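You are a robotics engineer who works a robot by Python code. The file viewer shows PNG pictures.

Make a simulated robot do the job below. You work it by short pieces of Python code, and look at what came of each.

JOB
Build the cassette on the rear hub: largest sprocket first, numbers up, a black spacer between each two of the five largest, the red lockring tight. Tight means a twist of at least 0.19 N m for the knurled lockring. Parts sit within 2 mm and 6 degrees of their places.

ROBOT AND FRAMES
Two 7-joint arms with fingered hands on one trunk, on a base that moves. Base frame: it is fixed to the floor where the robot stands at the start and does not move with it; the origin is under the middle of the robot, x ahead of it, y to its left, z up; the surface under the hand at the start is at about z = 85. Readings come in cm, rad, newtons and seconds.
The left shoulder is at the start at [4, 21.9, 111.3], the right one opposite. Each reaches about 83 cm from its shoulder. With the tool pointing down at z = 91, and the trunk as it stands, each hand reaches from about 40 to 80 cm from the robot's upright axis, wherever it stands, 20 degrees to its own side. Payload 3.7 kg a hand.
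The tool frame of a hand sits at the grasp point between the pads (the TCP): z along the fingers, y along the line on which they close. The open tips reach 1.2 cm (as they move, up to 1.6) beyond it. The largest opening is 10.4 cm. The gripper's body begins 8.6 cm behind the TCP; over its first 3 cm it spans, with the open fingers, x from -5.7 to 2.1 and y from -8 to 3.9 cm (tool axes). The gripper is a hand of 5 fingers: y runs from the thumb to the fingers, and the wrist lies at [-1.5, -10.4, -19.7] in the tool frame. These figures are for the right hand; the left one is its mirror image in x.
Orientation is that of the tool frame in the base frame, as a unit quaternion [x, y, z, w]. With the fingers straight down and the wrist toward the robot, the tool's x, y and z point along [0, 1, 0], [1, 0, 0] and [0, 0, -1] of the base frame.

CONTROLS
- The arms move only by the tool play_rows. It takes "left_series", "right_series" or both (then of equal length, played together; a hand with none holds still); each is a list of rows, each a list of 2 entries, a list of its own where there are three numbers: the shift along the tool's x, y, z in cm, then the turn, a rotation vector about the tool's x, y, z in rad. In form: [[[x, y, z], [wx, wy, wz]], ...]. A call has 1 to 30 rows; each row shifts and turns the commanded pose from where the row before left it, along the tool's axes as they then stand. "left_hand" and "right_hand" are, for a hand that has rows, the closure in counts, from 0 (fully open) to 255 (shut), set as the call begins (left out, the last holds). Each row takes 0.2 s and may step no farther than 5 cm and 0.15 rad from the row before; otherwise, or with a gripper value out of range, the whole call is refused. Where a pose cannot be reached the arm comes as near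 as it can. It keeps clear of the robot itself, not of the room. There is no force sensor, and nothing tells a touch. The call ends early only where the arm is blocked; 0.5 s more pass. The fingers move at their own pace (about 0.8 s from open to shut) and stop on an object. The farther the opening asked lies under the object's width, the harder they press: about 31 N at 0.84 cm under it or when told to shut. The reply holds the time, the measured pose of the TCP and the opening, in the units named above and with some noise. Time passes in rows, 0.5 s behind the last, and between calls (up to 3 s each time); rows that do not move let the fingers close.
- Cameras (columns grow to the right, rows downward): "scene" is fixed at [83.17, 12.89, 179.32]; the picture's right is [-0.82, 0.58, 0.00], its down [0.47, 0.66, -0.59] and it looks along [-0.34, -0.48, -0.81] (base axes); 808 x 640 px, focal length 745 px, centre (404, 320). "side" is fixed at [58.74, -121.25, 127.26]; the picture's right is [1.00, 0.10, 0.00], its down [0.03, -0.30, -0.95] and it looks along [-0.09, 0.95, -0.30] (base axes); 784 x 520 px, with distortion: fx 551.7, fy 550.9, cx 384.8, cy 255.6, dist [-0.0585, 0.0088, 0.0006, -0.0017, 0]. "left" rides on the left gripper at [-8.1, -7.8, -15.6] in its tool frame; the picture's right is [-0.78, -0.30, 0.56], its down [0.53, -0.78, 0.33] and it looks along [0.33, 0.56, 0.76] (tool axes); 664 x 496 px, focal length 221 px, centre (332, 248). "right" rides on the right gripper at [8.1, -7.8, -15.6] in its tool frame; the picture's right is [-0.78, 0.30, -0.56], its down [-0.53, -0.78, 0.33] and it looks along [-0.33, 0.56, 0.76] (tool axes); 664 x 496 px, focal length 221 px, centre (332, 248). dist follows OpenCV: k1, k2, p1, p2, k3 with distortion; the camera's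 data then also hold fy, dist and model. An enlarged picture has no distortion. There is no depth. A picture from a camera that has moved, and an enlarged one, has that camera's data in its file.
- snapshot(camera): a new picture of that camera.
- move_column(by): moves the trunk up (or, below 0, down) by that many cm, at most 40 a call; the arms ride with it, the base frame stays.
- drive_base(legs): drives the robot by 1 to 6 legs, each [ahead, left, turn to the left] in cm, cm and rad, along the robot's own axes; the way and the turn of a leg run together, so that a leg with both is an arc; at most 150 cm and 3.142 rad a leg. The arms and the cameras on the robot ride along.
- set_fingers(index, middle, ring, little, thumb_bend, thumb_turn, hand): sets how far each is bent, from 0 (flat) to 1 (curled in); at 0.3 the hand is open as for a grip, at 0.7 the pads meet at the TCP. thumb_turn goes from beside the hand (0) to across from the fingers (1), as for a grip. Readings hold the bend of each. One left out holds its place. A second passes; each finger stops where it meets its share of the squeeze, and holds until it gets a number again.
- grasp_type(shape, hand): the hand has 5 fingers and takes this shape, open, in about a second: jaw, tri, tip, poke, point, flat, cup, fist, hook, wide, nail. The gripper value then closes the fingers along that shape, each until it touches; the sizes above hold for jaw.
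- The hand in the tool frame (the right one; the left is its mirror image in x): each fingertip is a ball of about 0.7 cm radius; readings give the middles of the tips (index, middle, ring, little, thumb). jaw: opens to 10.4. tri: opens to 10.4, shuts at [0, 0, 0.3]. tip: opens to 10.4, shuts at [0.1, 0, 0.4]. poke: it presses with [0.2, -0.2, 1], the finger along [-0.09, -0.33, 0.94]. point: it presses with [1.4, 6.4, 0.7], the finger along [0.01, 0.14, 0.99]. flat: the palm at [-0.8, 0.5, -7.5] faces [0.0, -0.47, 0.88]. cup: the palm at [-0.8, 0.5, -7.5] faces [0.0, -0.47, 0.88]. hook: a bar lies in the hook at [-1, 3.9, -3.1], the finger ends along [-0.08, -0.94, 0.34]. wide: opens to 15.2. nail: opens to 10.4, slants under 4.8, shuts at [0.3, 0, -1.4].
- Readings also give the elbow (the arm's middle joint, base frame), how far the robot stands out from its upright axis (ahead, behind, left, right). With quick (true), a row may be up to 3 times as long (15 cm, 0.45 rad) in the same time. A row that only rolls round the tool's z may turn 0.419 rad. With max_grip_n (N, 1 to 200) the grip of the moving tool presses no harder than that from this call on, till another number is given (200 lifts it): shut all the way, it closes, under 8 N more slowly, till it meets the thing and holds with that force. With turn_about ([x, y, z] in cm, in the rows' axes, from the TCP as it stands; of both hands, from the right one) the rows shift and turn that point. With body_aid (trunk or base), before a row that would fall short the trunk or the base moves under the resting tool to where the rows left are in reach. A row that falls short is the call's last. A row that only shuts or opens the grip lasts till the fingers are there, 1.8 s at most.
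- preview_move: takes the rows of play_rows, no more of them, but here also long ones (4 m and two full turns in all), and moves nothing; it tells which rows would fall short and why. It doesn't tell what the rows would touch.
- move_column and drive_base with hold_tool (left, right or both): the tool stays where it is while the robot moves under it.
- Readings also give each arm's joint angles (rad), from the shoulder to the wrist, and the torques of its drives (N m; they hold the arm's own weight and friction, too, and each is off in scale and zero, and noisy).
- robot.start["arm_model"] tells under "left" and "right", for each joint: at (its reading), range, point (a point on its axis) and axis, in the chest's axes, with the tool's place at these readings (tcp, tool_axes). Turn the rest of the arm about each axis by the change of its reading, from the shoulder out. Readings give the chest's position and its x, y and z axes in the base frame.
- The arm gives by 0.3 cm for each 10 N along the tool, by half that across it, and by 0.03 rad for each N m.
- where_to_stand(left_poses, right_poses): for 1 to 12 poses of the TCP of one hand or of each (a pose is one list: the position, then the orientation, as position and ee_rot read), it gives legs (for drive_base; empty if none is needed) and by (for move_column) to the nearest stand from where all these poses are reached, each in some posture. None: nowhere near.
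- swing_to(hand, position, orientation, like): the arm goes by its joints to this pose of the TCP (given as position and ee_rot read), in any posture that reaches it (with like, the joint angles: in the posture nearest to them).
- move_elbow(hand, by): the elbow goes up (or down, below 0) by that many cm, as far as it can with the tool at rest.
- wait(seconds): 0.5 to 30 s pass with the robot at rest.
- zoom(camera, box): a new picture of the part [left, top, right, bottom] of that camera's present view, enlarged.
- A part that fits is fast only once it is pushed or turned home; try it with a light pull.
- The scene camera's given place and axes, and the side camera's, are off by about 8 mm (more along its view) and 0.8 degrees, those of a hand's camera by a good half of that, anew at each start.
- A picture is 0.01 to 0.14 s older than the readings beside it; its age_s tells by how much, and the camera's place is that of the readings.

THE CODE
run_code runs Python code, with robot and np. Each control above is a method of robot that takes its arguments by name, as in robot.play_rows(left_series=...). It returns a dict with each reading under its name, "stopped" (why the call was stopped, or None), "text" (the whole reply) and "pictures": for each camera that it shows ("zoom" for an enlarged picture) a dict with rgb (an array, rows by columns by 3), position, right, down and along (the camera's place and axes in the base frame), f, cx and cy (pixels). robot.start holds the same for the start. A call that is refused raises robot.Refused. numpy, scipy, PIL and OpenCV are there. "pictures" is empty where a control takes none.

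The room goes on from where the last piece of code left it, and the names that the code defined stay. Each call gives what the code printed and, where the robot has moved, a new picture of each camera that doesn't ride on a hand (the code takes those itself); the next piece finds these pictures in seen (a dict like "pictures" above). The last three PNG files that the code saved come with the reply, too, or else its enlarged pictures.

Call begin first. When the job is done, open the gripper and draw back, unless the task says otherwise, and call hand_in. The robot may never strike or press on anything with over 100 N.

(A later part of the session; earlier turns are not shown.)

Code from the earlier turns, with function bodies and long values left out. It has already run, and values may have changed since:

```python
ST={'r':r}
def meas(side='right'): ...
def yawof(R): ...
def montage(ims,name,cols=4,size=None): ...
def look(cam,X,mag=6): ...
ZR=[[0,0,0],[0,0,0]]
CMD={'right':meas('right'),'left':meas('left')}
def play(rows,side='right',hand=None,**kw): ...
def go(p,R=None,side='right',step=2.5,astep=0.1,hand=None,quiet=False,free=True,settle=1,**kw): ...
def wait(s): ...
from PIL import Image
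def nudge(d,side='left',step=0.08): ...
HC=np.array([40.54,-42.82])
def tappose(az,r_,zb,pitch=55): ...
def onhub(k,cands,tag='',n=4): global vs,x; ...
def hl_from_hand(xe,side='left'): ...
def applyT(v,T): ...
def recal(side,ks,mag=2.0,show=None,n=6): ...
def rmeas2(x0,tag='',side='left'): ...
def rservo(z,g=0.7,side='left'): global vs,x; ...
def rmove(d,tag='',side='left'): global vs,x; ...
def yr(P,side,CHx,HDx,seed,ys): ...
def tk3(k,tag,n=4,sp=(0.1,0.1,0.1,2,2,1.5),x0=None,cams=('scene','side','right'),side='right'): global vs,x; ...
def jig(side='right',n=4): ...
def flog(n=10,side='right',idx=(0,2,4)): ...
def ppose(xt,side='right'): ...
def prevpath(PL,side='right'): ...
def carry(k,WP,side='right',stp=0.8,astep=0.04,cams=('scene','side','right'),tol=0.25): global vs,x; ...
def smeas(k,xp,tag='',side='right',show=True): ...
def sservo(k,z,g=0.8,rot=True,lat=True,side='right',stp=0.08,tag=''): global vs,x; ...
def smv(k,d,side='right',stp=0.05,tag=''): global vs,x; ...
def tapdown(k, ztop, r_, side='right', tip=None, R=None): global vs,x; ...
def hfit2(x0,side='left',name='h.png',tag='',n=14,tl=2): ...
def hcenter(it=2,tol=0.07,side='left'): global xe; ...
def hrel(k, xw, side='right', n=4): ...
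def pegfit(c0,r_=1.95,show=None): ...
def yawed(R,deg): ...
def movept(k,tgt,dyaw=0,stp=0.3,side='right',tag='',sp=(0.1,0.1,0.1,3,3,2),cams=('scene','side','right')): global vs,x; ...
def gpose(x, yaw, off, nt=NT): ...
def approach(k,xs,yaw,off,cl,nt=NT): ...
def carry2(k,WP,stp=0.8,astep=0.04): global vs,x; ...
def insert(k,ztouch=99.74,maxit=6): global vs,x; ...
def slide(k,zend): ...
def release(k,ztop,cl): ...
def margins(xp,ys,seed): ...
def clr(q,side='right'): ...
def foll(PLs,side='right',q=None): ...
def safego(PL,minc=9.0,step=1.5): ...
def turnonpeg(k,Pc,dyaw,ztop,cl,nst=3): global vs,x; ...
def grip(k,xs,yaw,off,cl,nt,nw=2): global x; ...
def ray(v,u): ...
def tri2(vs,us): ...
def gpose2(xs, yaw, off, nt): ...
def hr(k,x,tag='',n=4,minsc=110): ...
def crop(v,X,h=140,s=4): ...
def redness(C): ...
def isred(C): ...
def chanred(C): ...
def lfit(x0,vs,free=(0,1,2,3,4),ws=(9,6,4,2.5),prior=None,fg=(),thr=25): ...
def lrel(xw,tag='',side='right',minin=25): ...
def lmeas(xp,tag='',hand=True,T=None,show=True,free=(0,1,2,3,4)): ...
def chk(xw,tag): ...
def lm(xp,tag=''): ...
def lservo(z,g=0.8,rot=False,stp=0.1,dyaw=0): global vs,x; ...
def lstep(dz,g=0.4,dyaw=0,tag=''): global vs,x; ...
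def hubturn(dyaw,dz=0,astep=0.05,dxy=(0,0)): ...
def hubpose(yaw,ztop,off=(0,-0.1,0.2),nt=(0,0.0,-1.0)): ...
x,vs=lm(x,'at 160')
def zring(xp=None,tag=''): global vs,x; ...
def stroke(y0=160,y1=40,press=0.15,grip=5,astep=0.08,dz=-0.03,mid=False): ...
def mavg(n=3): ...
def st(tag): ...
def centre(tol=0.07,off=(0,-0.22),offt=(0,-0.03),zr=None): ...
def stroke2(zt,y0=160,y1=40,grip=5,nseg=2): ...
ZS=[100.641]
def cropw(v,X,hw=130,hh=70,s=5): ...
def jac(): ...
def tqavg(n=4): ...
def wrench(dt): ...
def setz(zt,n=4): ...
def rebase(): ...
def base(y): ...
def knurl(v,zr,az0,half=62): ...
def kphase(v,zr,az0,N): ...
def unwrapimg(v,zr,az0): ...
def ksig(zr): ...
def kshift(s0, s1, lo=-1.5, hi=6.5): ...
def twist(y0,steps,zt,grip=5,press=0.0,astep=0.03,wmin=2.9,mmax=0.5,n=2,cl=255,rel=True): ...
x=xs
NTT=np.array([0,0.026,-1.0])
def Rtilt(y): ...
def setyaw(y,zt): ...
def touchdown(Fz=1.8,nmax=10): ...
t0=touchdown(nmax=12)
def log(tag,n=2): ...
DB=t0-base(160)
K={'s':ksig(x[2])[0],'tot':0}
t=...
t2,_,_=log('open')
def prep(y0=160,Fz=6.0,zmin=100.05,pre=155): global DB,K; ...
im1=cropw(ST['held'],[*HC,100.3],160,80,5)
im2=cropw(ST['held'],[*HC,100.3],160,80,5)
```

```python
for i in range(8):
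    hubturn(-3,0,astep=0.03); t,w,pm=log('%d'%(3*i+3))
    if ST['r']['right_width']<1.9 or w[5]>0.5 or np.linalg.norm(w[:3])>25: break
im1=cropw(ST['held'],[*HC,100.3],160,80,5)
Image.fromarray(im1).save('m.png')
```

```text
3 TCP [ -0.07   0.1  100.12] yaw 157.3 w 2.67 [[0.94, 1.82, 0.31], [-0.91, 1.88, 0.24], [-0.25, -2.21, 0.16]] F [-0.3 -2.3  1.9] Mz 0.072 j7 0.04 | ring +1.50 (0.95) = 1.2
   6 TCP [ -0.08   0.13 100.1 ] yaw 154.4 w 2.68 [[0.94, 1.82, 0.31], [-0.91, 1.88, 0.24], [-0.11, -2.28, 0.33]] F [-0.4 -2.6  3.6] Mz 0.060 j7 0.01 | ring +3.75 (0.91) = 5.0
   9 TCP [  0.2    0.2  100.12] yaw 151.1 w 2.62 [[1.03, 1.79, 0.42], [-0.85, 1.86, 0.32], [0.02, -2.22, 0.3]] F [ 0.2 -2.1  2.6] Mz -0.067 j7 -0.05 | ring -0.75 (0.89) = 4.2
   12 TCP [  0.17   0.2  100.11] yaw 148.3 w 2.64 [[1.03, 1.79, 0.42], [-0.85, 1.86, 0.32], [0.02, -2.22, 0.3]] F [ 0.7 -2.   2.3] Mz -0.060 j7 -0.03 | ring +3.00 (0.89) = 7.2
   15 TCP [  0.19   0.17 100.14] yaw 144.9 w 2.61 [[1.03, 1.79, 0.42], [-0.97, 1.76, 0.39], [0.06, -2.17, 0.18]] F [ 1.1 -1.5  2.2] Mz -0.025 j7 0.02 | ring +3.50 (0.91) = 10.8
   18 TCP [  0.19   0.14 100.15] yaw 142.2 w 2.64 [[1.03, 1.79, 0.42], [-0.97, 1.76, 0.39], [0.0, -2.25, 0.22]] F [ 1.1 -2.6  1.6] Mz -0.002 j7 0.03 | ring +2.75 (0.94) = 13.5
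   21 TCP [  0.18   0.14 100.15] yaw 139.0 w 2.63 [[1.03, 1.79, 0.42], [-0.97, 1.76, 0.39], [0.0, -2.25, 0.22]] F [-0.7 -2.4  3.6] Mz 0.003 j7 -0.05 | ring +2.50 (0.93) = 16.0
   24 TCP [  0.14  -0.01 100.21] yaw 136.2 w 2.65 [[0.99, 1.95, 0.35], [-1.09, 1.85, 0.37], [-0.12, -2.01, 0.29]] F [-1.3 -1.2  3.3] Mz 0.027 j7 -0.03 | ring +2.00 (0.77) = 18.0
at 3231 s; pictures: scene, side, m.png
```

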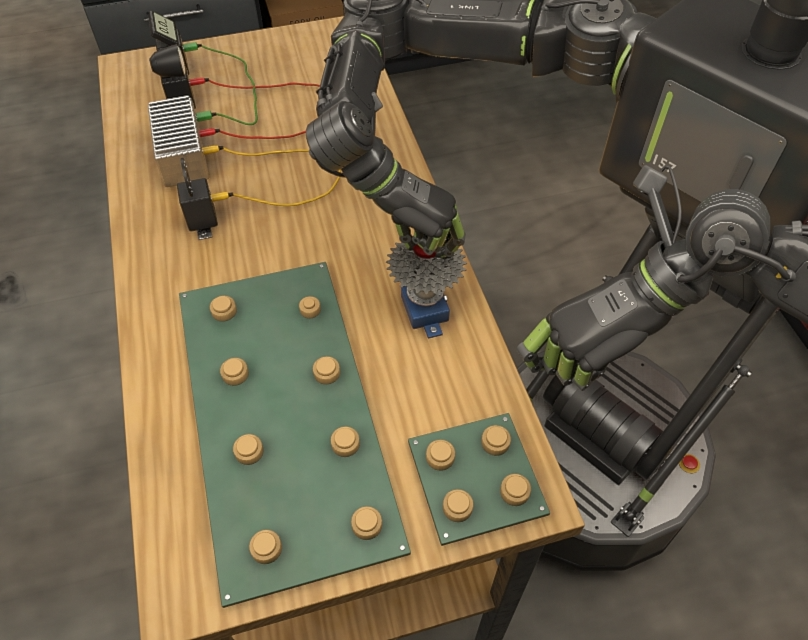

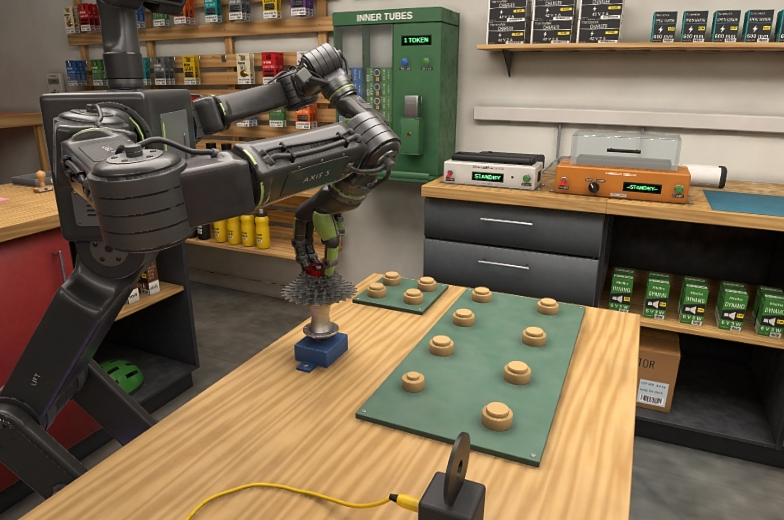

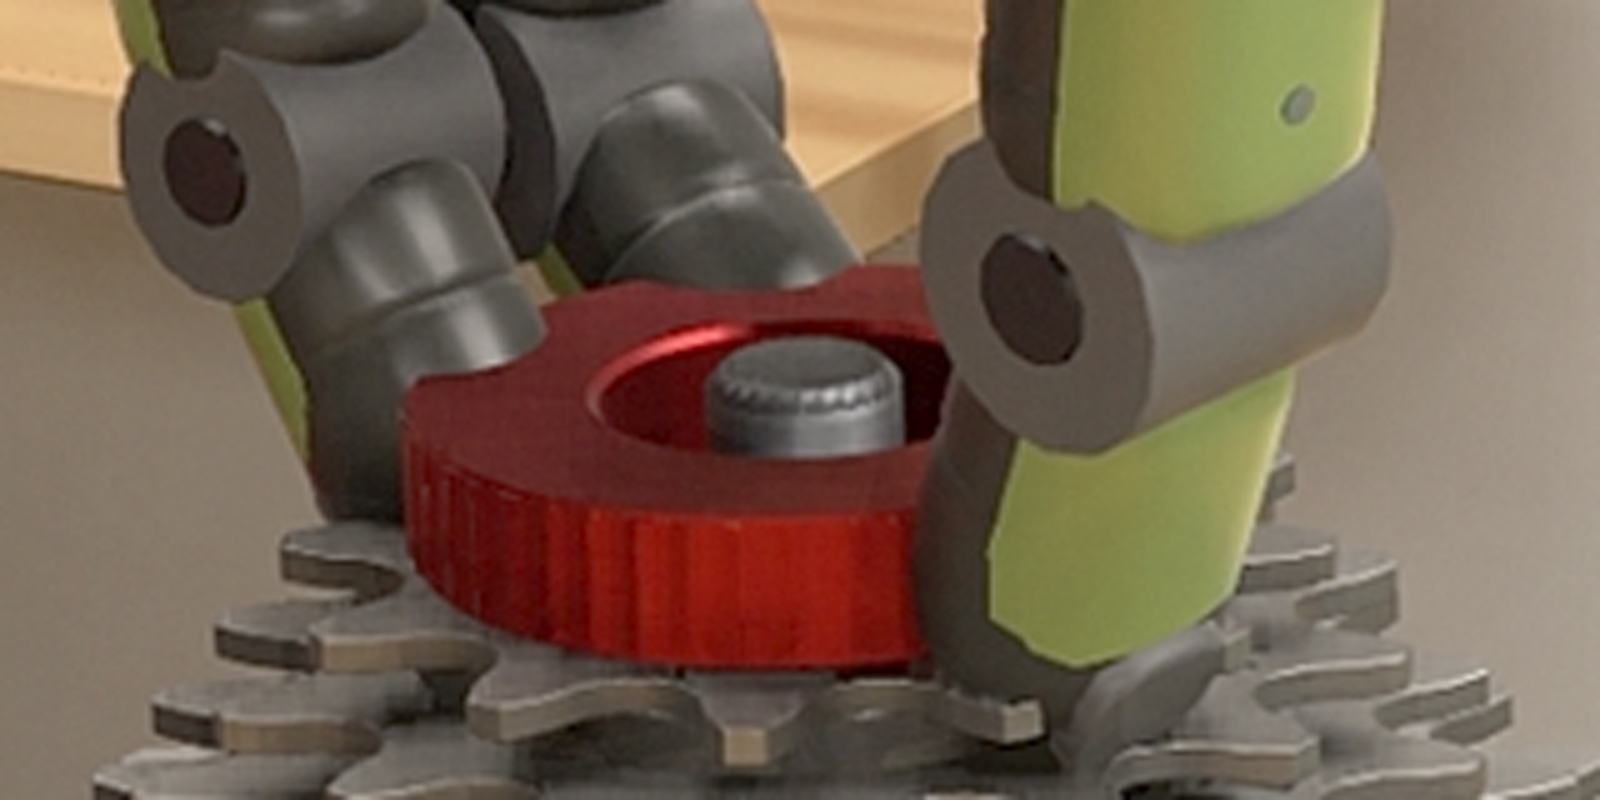

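```python
def log2(tag,n=2):
    t=tqavg(n); r=ST['r']; w=wrench(t-base(yawof(CMD['right'][1]))-DB); pm,Rm=meas('right')
    print('  ',tag,'TCP',np.round(pm-np.r_[HC,0],2),'yaw %.1f'%yawof(Rm),'w %.2f'%r['right_width'],np.array(r['right_fingertips'])[[0,1,4]].tolist(),'F',w[:3].round(1),'Mz %.3f'%w[5],'j7 %.2f'%t[6]); return t,w,pm
def turnon(step=8,yend=44,mmax=0.42,astep=0.04):
    while yawof(CMD['right'][1])>yend+step/2:
        hubturn(-step,0,astep=astep); t,w,pm=log2('')
        if ST['r']['right_width']<1.9 or w[5]>mmax or np.linalg.norm(w[:3])>18 or pm[2]>100.6: print('stop'); break
    return t,w
t,w=turnon()
im1=cropw(look('side',[*HC,100.3],6),[*HC,100.3],160,80,5)
r=play([ZR]*3,'right',120,max_grip_n=200); t2,_,_=log2('open'); print(wrench(t-t2).round(3))
zring(tag='ring'); im2=cropw(vs[1],[*HC,100.3],160,80,5)
montage([im1,im2],'m.png',cols=1)
```

```text
TCP [ -0.11   0.04 100.09] yaw 128.3 w 2.67 [[1.07, 1.81, 0.27], [-0.9, 1.95, 0.31], [-0.11, -2.21, 0.3]] F [-1.3 -1.2  1.7] Mz 0.085 j7 0.04
    TCP [  0.18   0.2  100.13] yaw 120.2 w 2.66 [[0.99, 1.91, 0.39], [-0.93, 1.8, 0.33], [0.04, -2.18, 0.25]] F [ 0.3 -1.3  0.8] Mz -0.103 j7 -0.04
    TCP [  0.17   0.14 100.13] yaw 112.0 w 2.62 [[0.99, 1.91, 0.39], [-0.93, 1.8, 0.33], [0.01, -2.19, 0.33]] F [ 0.1 -1.1  1. ] Mz -0.019 j7 0.00
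    TCP [ -0.02   0.09 100.01] yaw 104.7 w 2.61 [[1.06, 1.85, 0.28], [-0.88, 1.94, 0.26], [-0.19, -2.23, 0.28]] F [-1.5 -1.9  2.7] Mz 0.191 j7 0.07
    TCP [  0.11   0.01 100.16] yaw 96.3 w 2.66 [[1.06, 1.87, 0.35], [-0.94, 1.89, 0.37], [-0.12, -2.28, 0.31]] F [-2.3 -1.4  3.1] Mz 0.044 j7 -0.07
    TCP [  0.24   0.11 100.14] yaw 87.9 w 2.72 [[1.06, 1.87, 0.35], [-0.9, 1.81, 0.25], [0.12, -2.17, 0.31]] F [-0.2 -1.2  3.1] Mz -0.080 j7 -0.08
    TCP [  0.24   0.09 100.16] yaw 80.0 w 2.64 [[1.06, 1.87, 0.35], [-0.9, 1.81, 0.25], [-0.02, -2.17, 0.32]] F [ 0.5 -1.   2.6] Mz -0.004 j7 0.02
    TCP [  0.18   0.2  100.08] yaw 72.1 w 2.64 [[1.05, 1.75, 0.32], [-0.9, 1.91, 0.31], [-0.09, -2.23, 0.32]] F [-0.6 -1.8  0.7] Mz 0.001 j7 0.00
    TCP [  0.01   0.09 100.16] yaw 64.2 w 2.64 [[1.01, 1.84, 0.42], [-0.9, 1.95, 0.44], [-0.21, -2.17, 0.26]] F [-1.6 -0.9  1.1] Mz 0.143 j7 0.08
    TCP [  0.08  -0.02 100.13] yaw 56.2 w 2.66 [[1.01, 1.84, 0.42], [-0.9, 1.84, 0.3], [0.05, -2.2, 0.26]] F [-0.5  0.8  0.5] Mz -0.047 j7 -0.02
    TCP [  0.07  -0.01 100.13] yaw 48.3 w 2.62 [[1.01, 1.84, 0.42], [-0.9, 1.84, 0.3], [-0.04, -2.19, 0.25]] F [-0.2  0.1  2.6] Mz 0.111 j7 0.09
   open TCP [  0.2    0.08 100.01] yaw 48.1 w 5.52 [[0.9, 3.51, 0.42], [-0.89, 3.44, 0.34], [0.03, -3.48, 0.27]] F [ 0.  -0.6 -0.1] Mz -0.006 j7 0.02
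[-0.208  0.663  2.687 -0.071  0.     0.117]
ring off [ 0.001 -0.014] z 100.350 tilt [0.8 0.3] [26, 104] | z only 100.350
at 3269 s; pictures: scene, side, m.png
```

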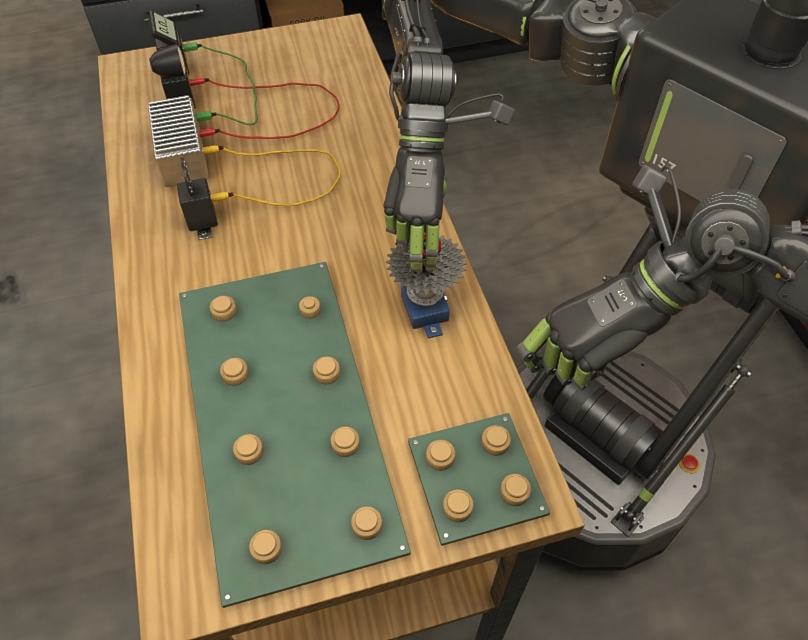

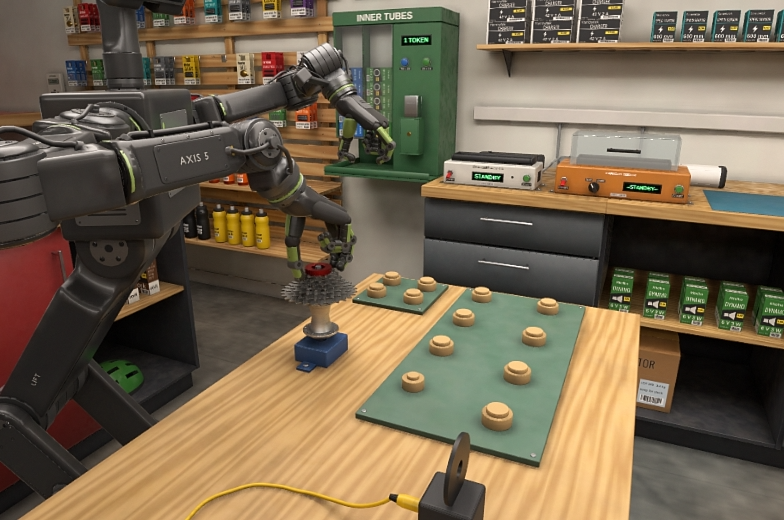

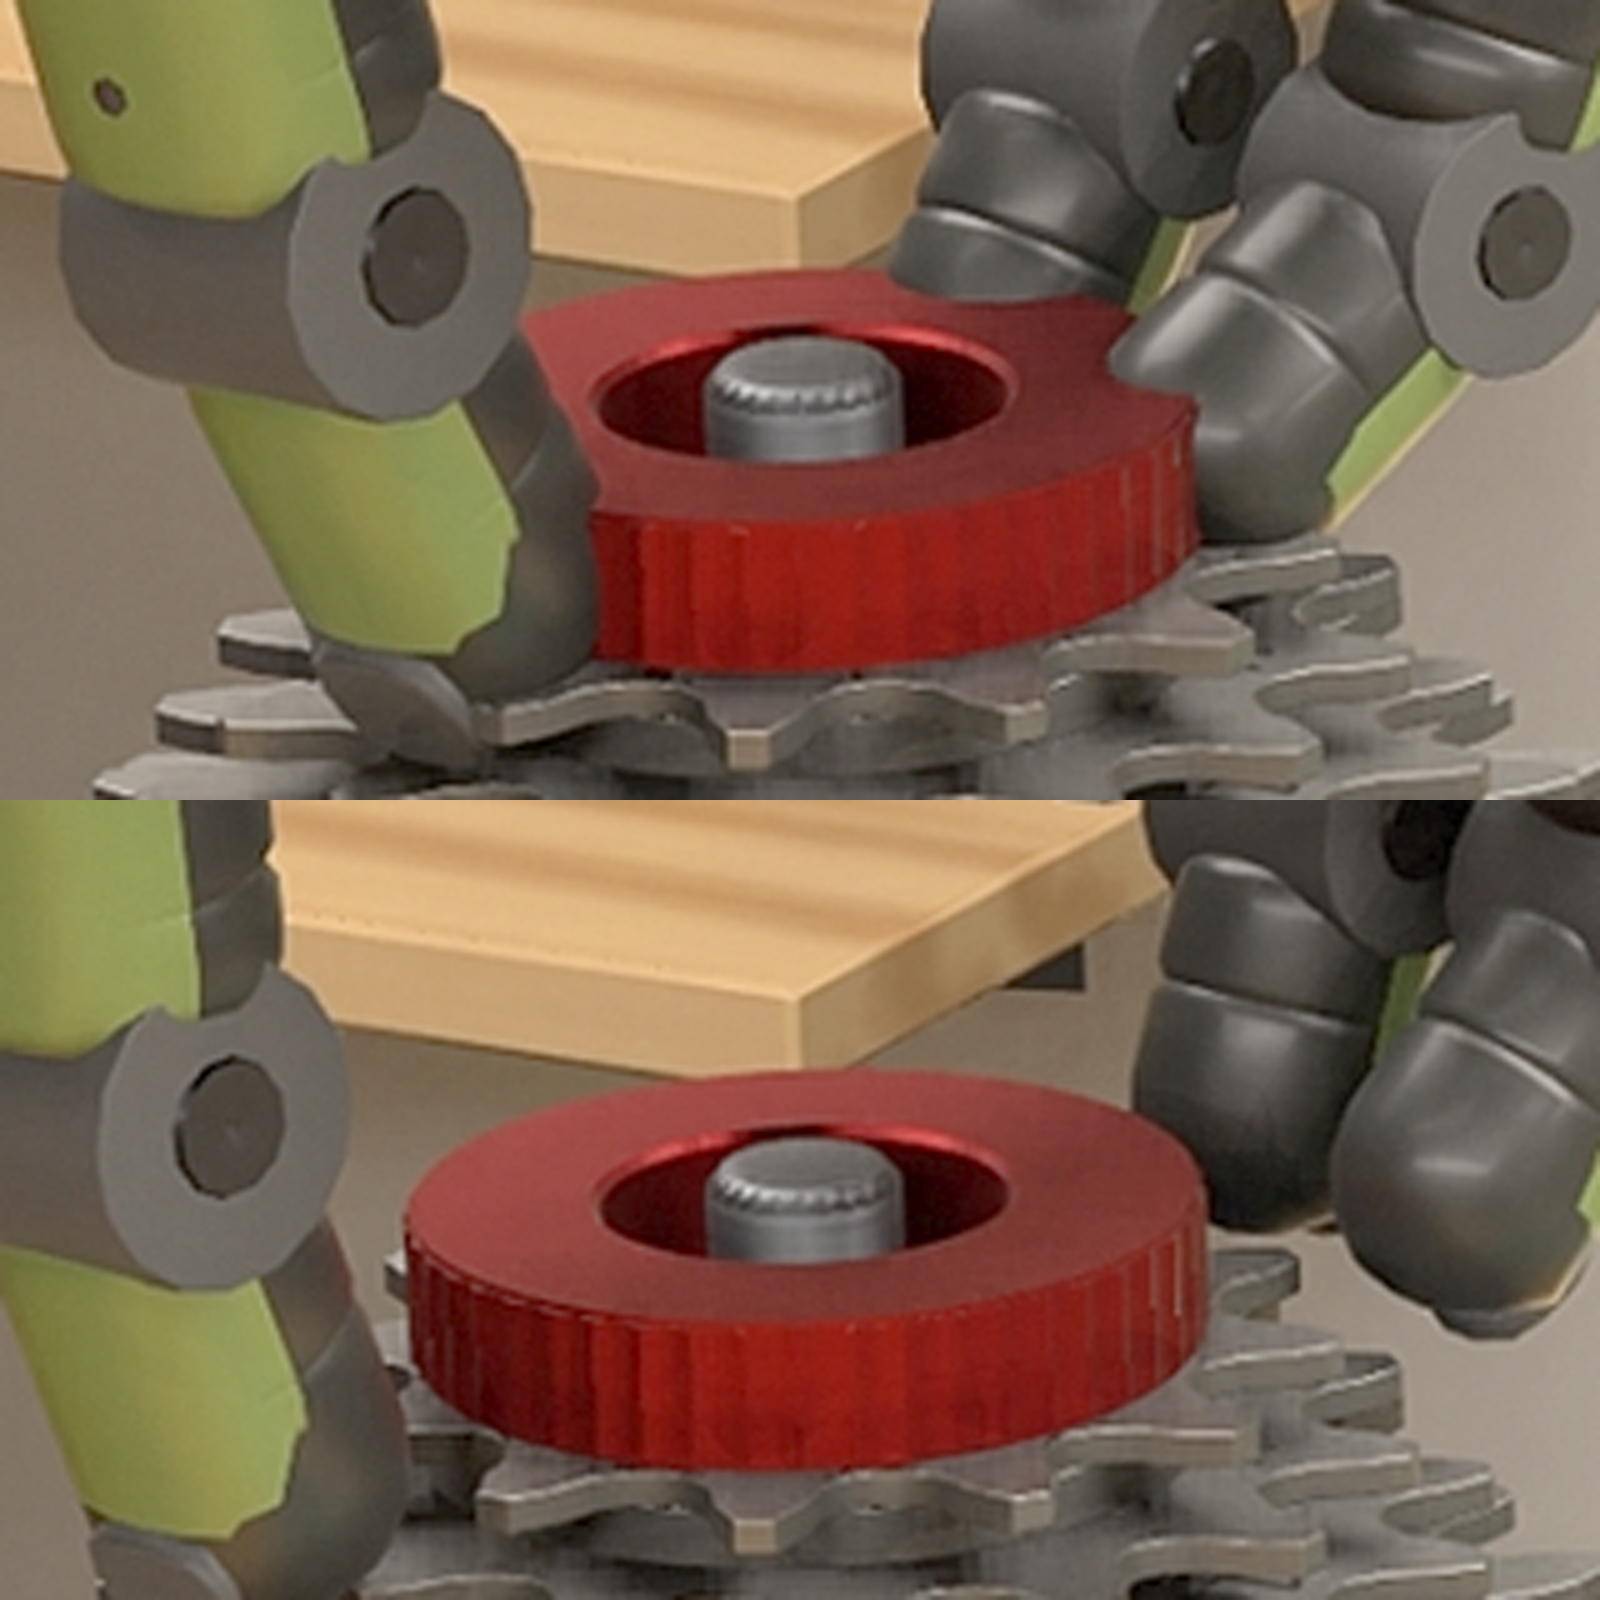

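```python
ZS.append(100.350)
nudge([0,0,0.8],'right',step=0.3)
def fullstroke(grip=14,step=8,lift=0.0,mmax=0.42,yend=44,astep=0.04):
    prep(); r=play([ZR]*5,'right',255,max_grip_n=grip); t,w,pm=log('closed')
    if lift: nudge([0,0,lift],'right'); t,w,pm=log('lifted')
    if pm[2]<100.55 and np.linalg.norm(w[:3])<14: t,w=turnon(step,yend,mmax,astep)
    im1=cropw(look('side',[*HC,100.3],6),[*HC,100.3],160,80,5)
    r=play([ZR]*3,'right',120,max_grip_n=200); t2,_,_=log2('open'); print(wrench(t-t2).round(3))
    nudge([0,0,0.8],'right',step=0.3)
    ZS.append(zring(tag='ring')); print('descent %.3f'%(ZS[-2]-ZS[-1])); im2=cropw(vs[1],[*HC,100.3],160,80,5)
    montage([im1,im2],'m.png',cols=1)
fullstroke()
```

```text
rebase [ 0.1   0.11 -0.02]
   centred [ 0.03 -0.19  0.51] TCP [  0.15   0.14 100.9 ] yaw 160.0 it 3
   cmd z 100.18
   down TCP [  0.07   0.16 100.34] yaw 160.0 w 4.17 [[0.92, 2.77, 0.48], [-0.85, 2.83, 0.46], [-0.04, -3.04, 0.24]] F [-0.2  0.7  6.7] Mz 0.007 j7 -0.04 | ring +0.00 (0.97) = 0.0
   closed TCP [  0.15   0.32 100.15] yaw 160.0 w 3.03 [[0.81, 1.99, 0.46], [-0.88, 2.0, 0.32], [-0.21, -2.22, 0.12]] F [ 3.1 -1.   2.7] Mz -0.044 j7 0.06 | ring +4.50 (0.86) = 4.5
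    TCP [  0.14   0.32 100.22] yaw 152.4 w 2.60 [[0.89, 2.02, 0.34], [-0.97, 1.66, 0.26], [-0.47, -2.1, 0.26]] F [6.7 0.3 0.5] Mz -0.080 j7 0.20
    TCP [  0.15   0.36 100.16] yaw 144.1 w 2.49 [[0.96, 1.89, 0.35], [-0.87, 1.74, 0.28], [-0.6, -1.96, 0.25]] F [5.7 0.3 1.6] Mz 0.074 j7 0.27
    TCP [  0.22   0.34 100.19] yaw 136.3 w 2.48 [[0.89, 1.95, 0.25], [-0.87, 1.74, 0.28], [-0.6, -1.96, 0.25]] F [ 6.7 -0.2 -1.5] Mz 0.024 j7 0.29
    TCP [  0.22   0.29 100.19] yaw 128.1 w 2.49 [[0.94, 2.03, 0.31], [-0.91, 1.72, 0.34], [-0.6, -1.96, 0.25]] F [ 8.7 -0.5 -1.9] Mz -0.070 j7 0.29
    TCP [  0.32   0.28 100.09] yaw 120.1 w 2.64 [[0.9, 2.02, 0.38], [-0.9, 1.69, 0.26], [-0.6, -1.96, 0.25]] F [7.  0.  0.6] Mz -0.073 j7 0.22
    TCP [  0.21   0.22 100.08] yaw 112.4 w 2.60 [[1.02, 1.93, 0.43], [-0.88, 1.83, 0.26], [-0.68, -1.96, 0.2]] F [5.4 0.  1.3] Mz 0.084 j7 0.27
    TCP [  0.3    0.15 100.  ] yaw 103.9 w 2.66 [[0.89, 1.96, 0.3], [-0.85, 1.7, 0.28], [-0.55, -2.01, 0.19]] F [ 6.1 -0.2 -1. ] Mz 0.007 j7 0.23
    TCP [ 0.5   0.17 99.94] yaw 96.0 w 2.66 [[0.93, 2.03, 0.37], [-0.95, 1.86, 0.3], [-0.51, -1.92, 0.21]] F [ 8.4 -1.6  0.7] Mz 0.003 j7 0.28
    TCP [  0.48   0.03 100.04] yaw 87.9 w 2.67 [[0.93, 2.03, 0.37], [-0.95, 1.86, 0.3], [-0.63, -2.08, 0.15]] F [ 5.8 -1.2  1.3] Mz 0.060 j7 0.25
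    TCP [  0.26   0.2  100.28] yaw 80.6 w 2.57 [[1.05, 1.88, 0.35], [-0.95, 1.86, 0.3], [-0.86, -2.04, 0.18]] F [ 4.1 -0.4  0.6] Mz 0.202 j7 0.32
    TCP [  0.73  -0.02 100.02] yaw 72.2 w 2.51 [[0.93, 2.13, 0.27], [-0.94, 1.37, 0.17], [-0.84, -1.56, 0.13]] F [12.5 -3.  -1.4] Mz -0.150 j7 0.33
    TCP [  0.62  -0.24 100.1 ] yaw 64.1 w 2.39 [[0.95, 2.11, 0.36], [-0.9, 1.62, 0.23], [-0.95, -1.5, 0.12]] F [12.  -3.8 -1.1] Mz 0.089 j7 0.48
    TCP [ 0.92 -0.14 99.97] yaw 55.8 w 2.14 [[0.88, 1.94, 0.39], [-0.89, 1.34, 0.19], [-1.07, -1.29, 0.08]] F [12.5 -4.6 -1.2] Mz -0.001 j7 0.41
    TCP [  0.87  -0.09 100.67] yaw 47.8 w 1.50 [[0.96, 1.48, 0.33], [-1.01, 1.02, 0.21], [-1.0, -0.73, -0.02]] F [13.8 -9.3 10.8] Mz 0.056 j7 0.34
stop
   open TCP [  0.07   0.06 100.16] yaw 48.1 w 5.55 [[0.88, 3.53, 0.38], [-0.94, 3.56, 0.38], [-0.01, -3.63, 0.29]] F [-0.2 -0.4  0.4] Mz 0.040 j7 0.03
[13.826 -8.817 10.694  0.076 -0.001  0.023]
ring off [ 0.001 -0.02 ] z 100.336 tilt [0.8 0.3] [18, 114] | z only 100.333
descent 0.017
at 3344 s; pictures: scene, side, m.png
```

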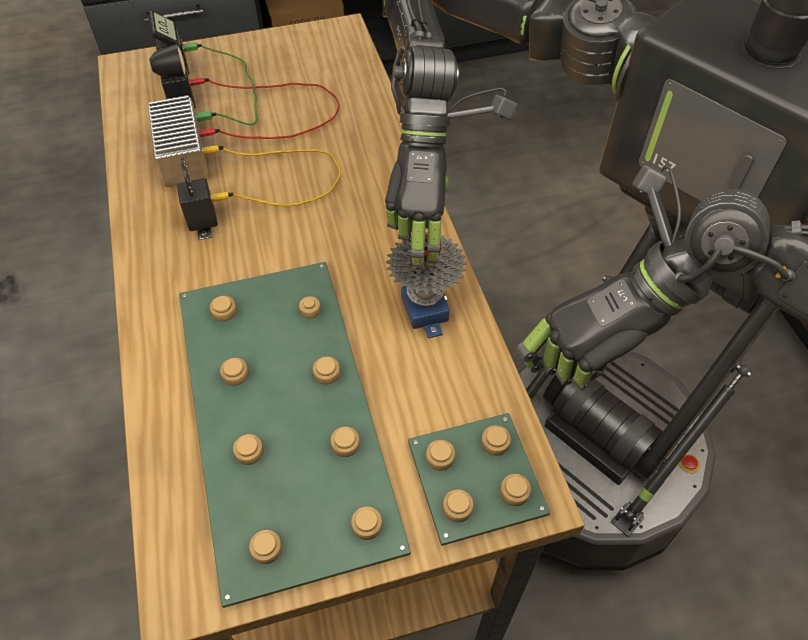

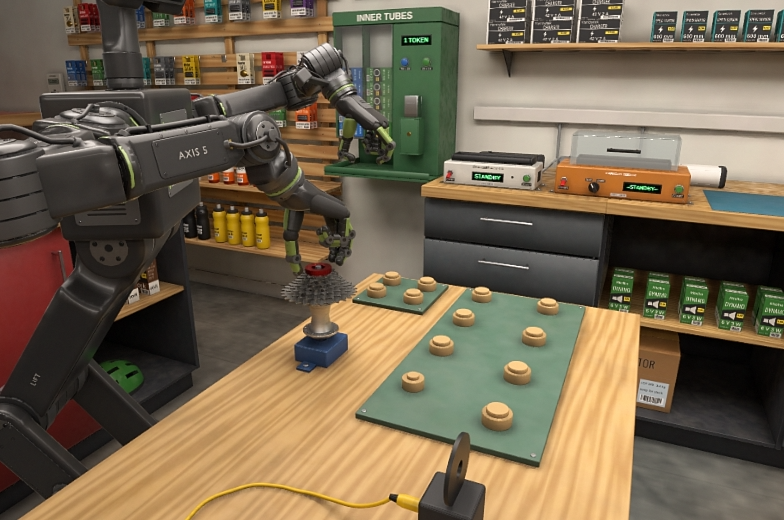

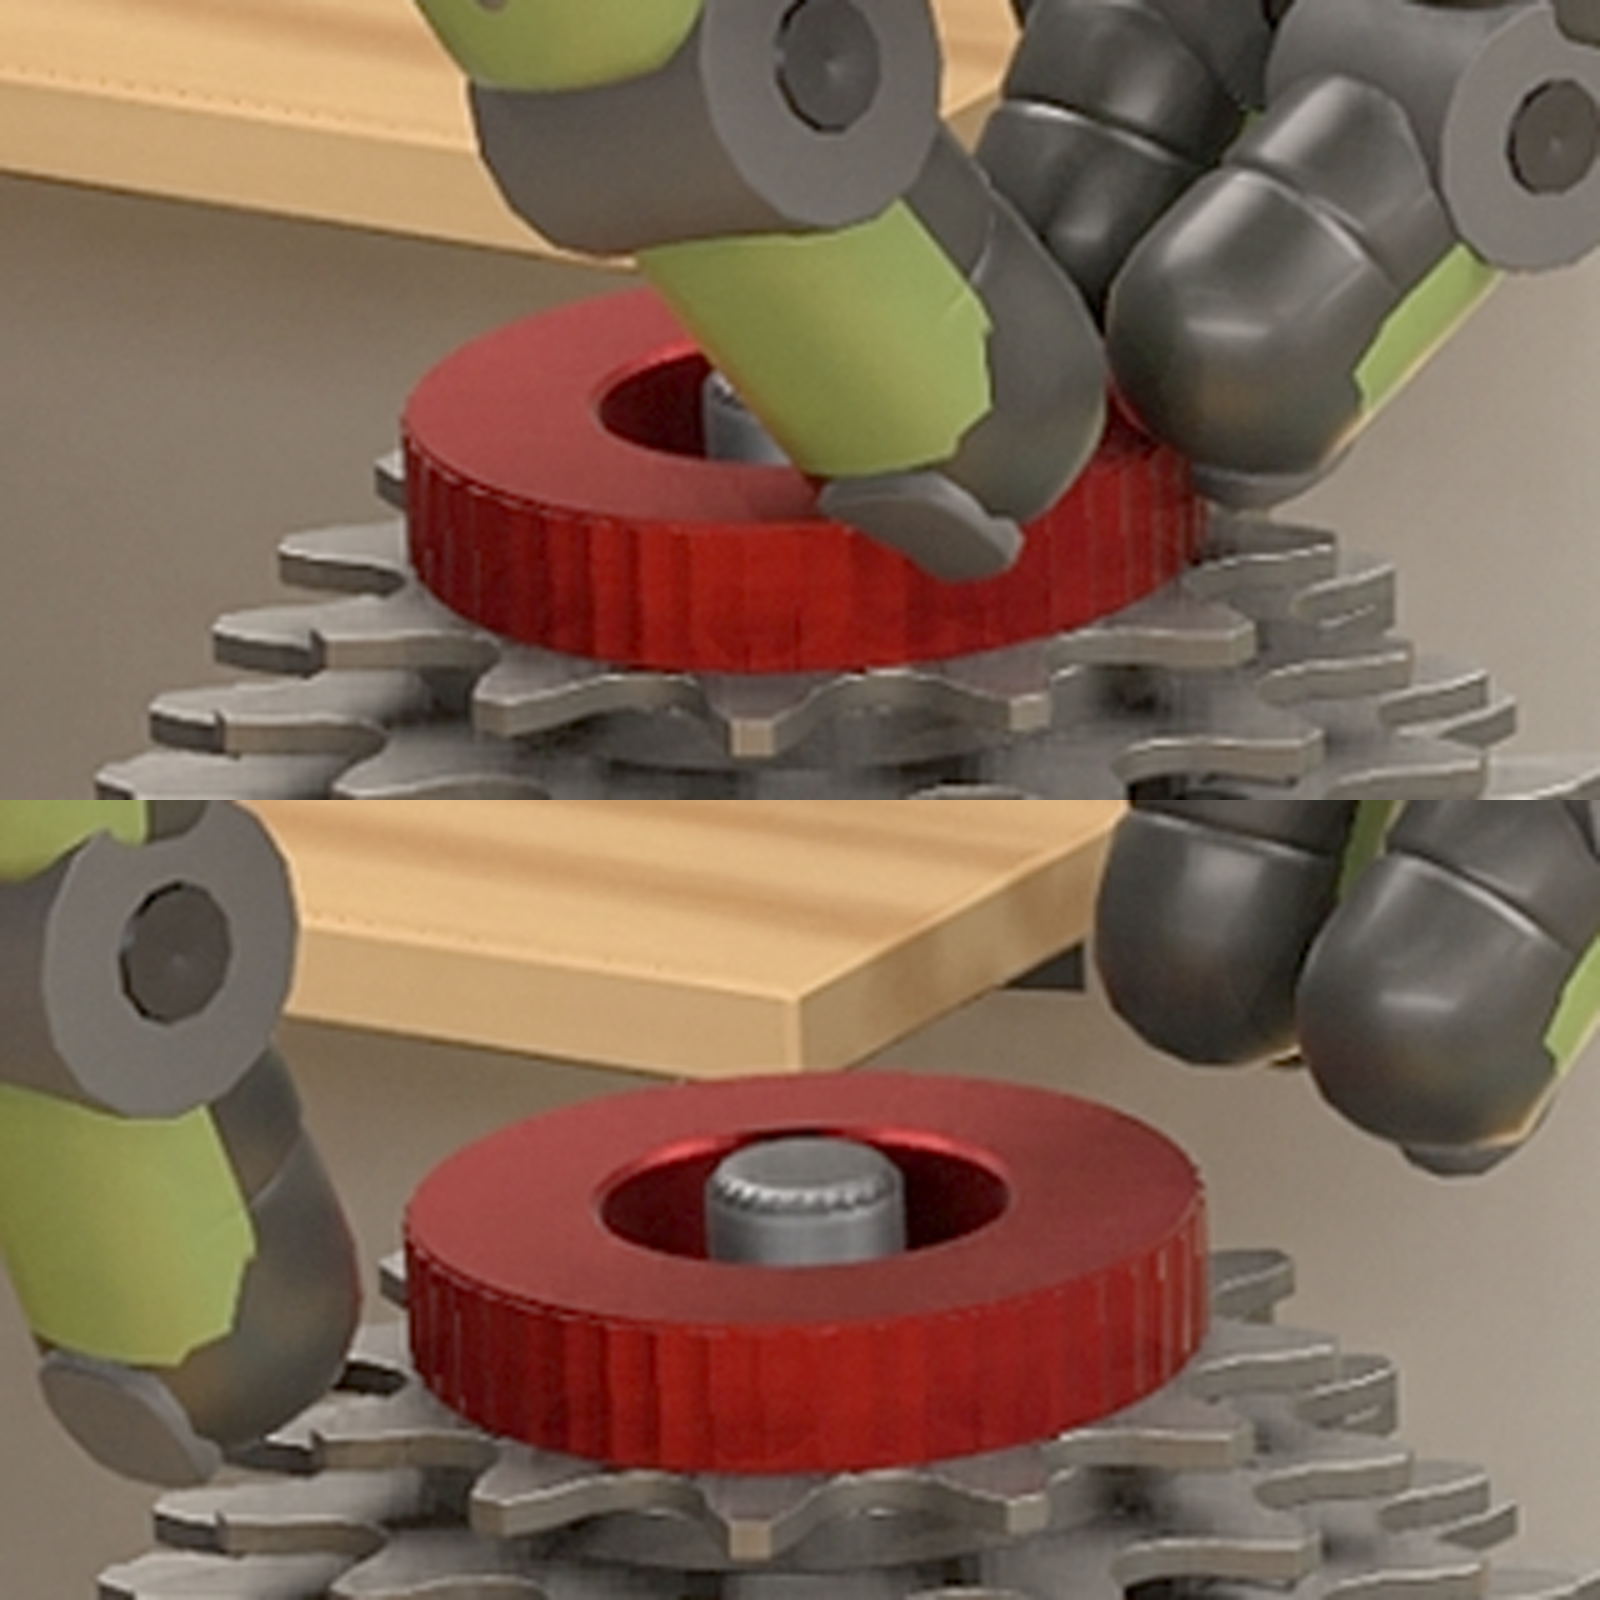

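```python
def prep(y0=160,Fz=6.0,zmin=100.05,pre=155,xb=-0.1):
    global DB,K
    e=rebase(); setyaw(y0+4,100.9); hubturn(-4,0); centre(off=(xb,-0.17),offt=(xb,0.03),tol=0.06)
    r=play([ZR]*4,'right',pre,max_grip_n=200); t0=tqavg(3); DB=t0-base(y0)
    nudge([0,0,100.5-CMD['right'][0][2]],'right')
    while CMD['right'][0][2]>zmin:
        nudge([0,0,-0.08],'right'); w=wrench(tqavg(1)-t0)
        if w[2]>Fz: break
    K={'s':ksig(x[2])[0],'tot':0}; print('   cmd z %.2f'%CMD['right'][0][2]); log('down')
prep(170)
r=play([ZR]*5,'right',255,max_grip_n=14); t,w,pm=log('closed')
for i in range(10):
    if ST['r']['right_width']<2.1 or w[5]>0.5 or np.linalg.norm(w[:3])>10 or pm[2]>100.55: print('stop'); break
    dx=np.clip(0.03*w[0],-0.12,0.15); R=CMD['right'][1]
    hubturn(-2.5,0,astep=0.045,dxy=(R[:2,0]*dx)); t,w,pm=log('%.1f'%(2.5*i+2.5))
im1=cropw(ST['held'],[*HC,100.3],160,80,5)
r=play([ZR]*3,'right',120,max_grip_n=200); t2,_,_=log('open'); print(wrench(t-t2).round(3))
nudge([0,0,0.8],'right',step=0.3)
ZS.append(zring(tag='ring')); im2=cropw(vs[1],[*HC,100.3],160,80,5)
montage([im1,im2],'m.png',cols=1)
```

```text
centred [-0.13 -0.14  0.62] TCP [  0.09  -0.09 101.1 ] yaw 170.0 it 0
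   cmd z 100.18
   down TCP [  0.04  -0.01 100.26] yaw 170.0 w 4.23 [[0.89, 2.79, 0.42], [-0.85, 2.84, 0.39], [0.03, -2.91, 0.26]] F [0.2 0.1 7.3] Mz 0.008 j7 -0.01 | ring +0.00 (0.96) = 0.0
   closed TCP [  0.09   0.06 100.19] yaw 170.1 w 2.83 [[1.02, 1.92, 0.29], [-1.05, 1.93, 0.48], [-0.01, -2.08, 0.14]] F [2.5 1.2 0.4] Mz 0.047 j7 0.17 | ring +0.00 (0.95) = 0.0
   2.5 TCP [  0.05   0.02 100.19] yaw 167.7 w 2.82 [[1.02, 1.92, 0.29], [-1.05, 1.93, 0.48], [0.0, -2.11, 0.21]] F [2.6 1.8 0.5] Mz 0.055 j7 0.18 | ring +0.00 (0.97) = 0.0
   5.0 TCP [ 0.22  0.04 99.98] yaw 165.1 w 2.78 [[1.02, 1.92, 0.29], [-0.95, 2.06, 0.39], [-0.18, -2.14, 0.17]] F [ 3.2 -0.1  0.5] Mz 0.076 j7 0.20 | ring +0.00 (0.96) = 0.0
   7.5 TCP [ 0.17  0.   99.99] yaw 162.8 w 2.73 [[0.93, 1.78, 0.32], [-0.95, 2.06, 0.39], [-0.27, -2.06, 0.14]] F [2.9 1.3 0.7] Mz 0.074 j7 0.20 | ring +0.00 (0.96) = 0.0
   10.0 TCP [ -0.04  -0.16 100.03] yaw 160.6 w 2.61 [[0.94, 1.81, 0.33], [-1.03, 1.89, 0.36], [-0.43, -2.14, 0.19]] F [3.8 1.6 1.2] Mz 0.125 j7 0.27 | ring +0.00 (0.95) = 0.0
   12.5 TCP [ -0.09  -0.26 100.1 ] yaw 158.0 w 2.50 [[0.93, 1.69, 0.32], [-1.0, 2.0, 0.46], [-0.57, -2.13, 0.21]] F [4.2 0.5 1.1] Mz 0.174 j7 0.32 | ring +0.00 (0.96) = 0.0
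   15.0 TCP [ -0.14  -0.23 100.19] yaw 155.3 w 2.47 [[0.85, 1.59, 0.31], [-1.0, 2.0, 0.46], [-0.74, -2.27, 0.18]] F [6.1 0.4 2.3] Mz 0.123 j7 0.33 | ring +0.00 (0.96) = 0.0
   17.5 TCP [ -0.32  -0.88 100.72] yaw 152.6 w 2.14 [[0.85, 1.31, 0.23], [-0.9, 2.16, 0.54], [0.48, -1.27, 0.2]] F [-4.6 -1.5 13.3] Mz -0.009 j7 -0.27 | ring +2.25 (0.17) = 2.2
stop
   open TCP [ -0.29  -0.78 100.14] yaw 152.6 w 5.47 [[0.85, 3.39, 0.43], [-0.93, 3.46, 0.34], [0.02, -3.53, 0.3]] F [ 0.1 -0.2  0.4] Mz 0.008 j7 0.04 | ring +1.50 (0.13) = 3.8
[-4.629 -1.214 12.989  0.009  0.    -0.02 ]
ring off [ 0.009 -0.009] z 100.334 tilt [0.7 0.3] [73, 83] | z only 100.334
at 3390 s; pictures: scene, side, m.png
```

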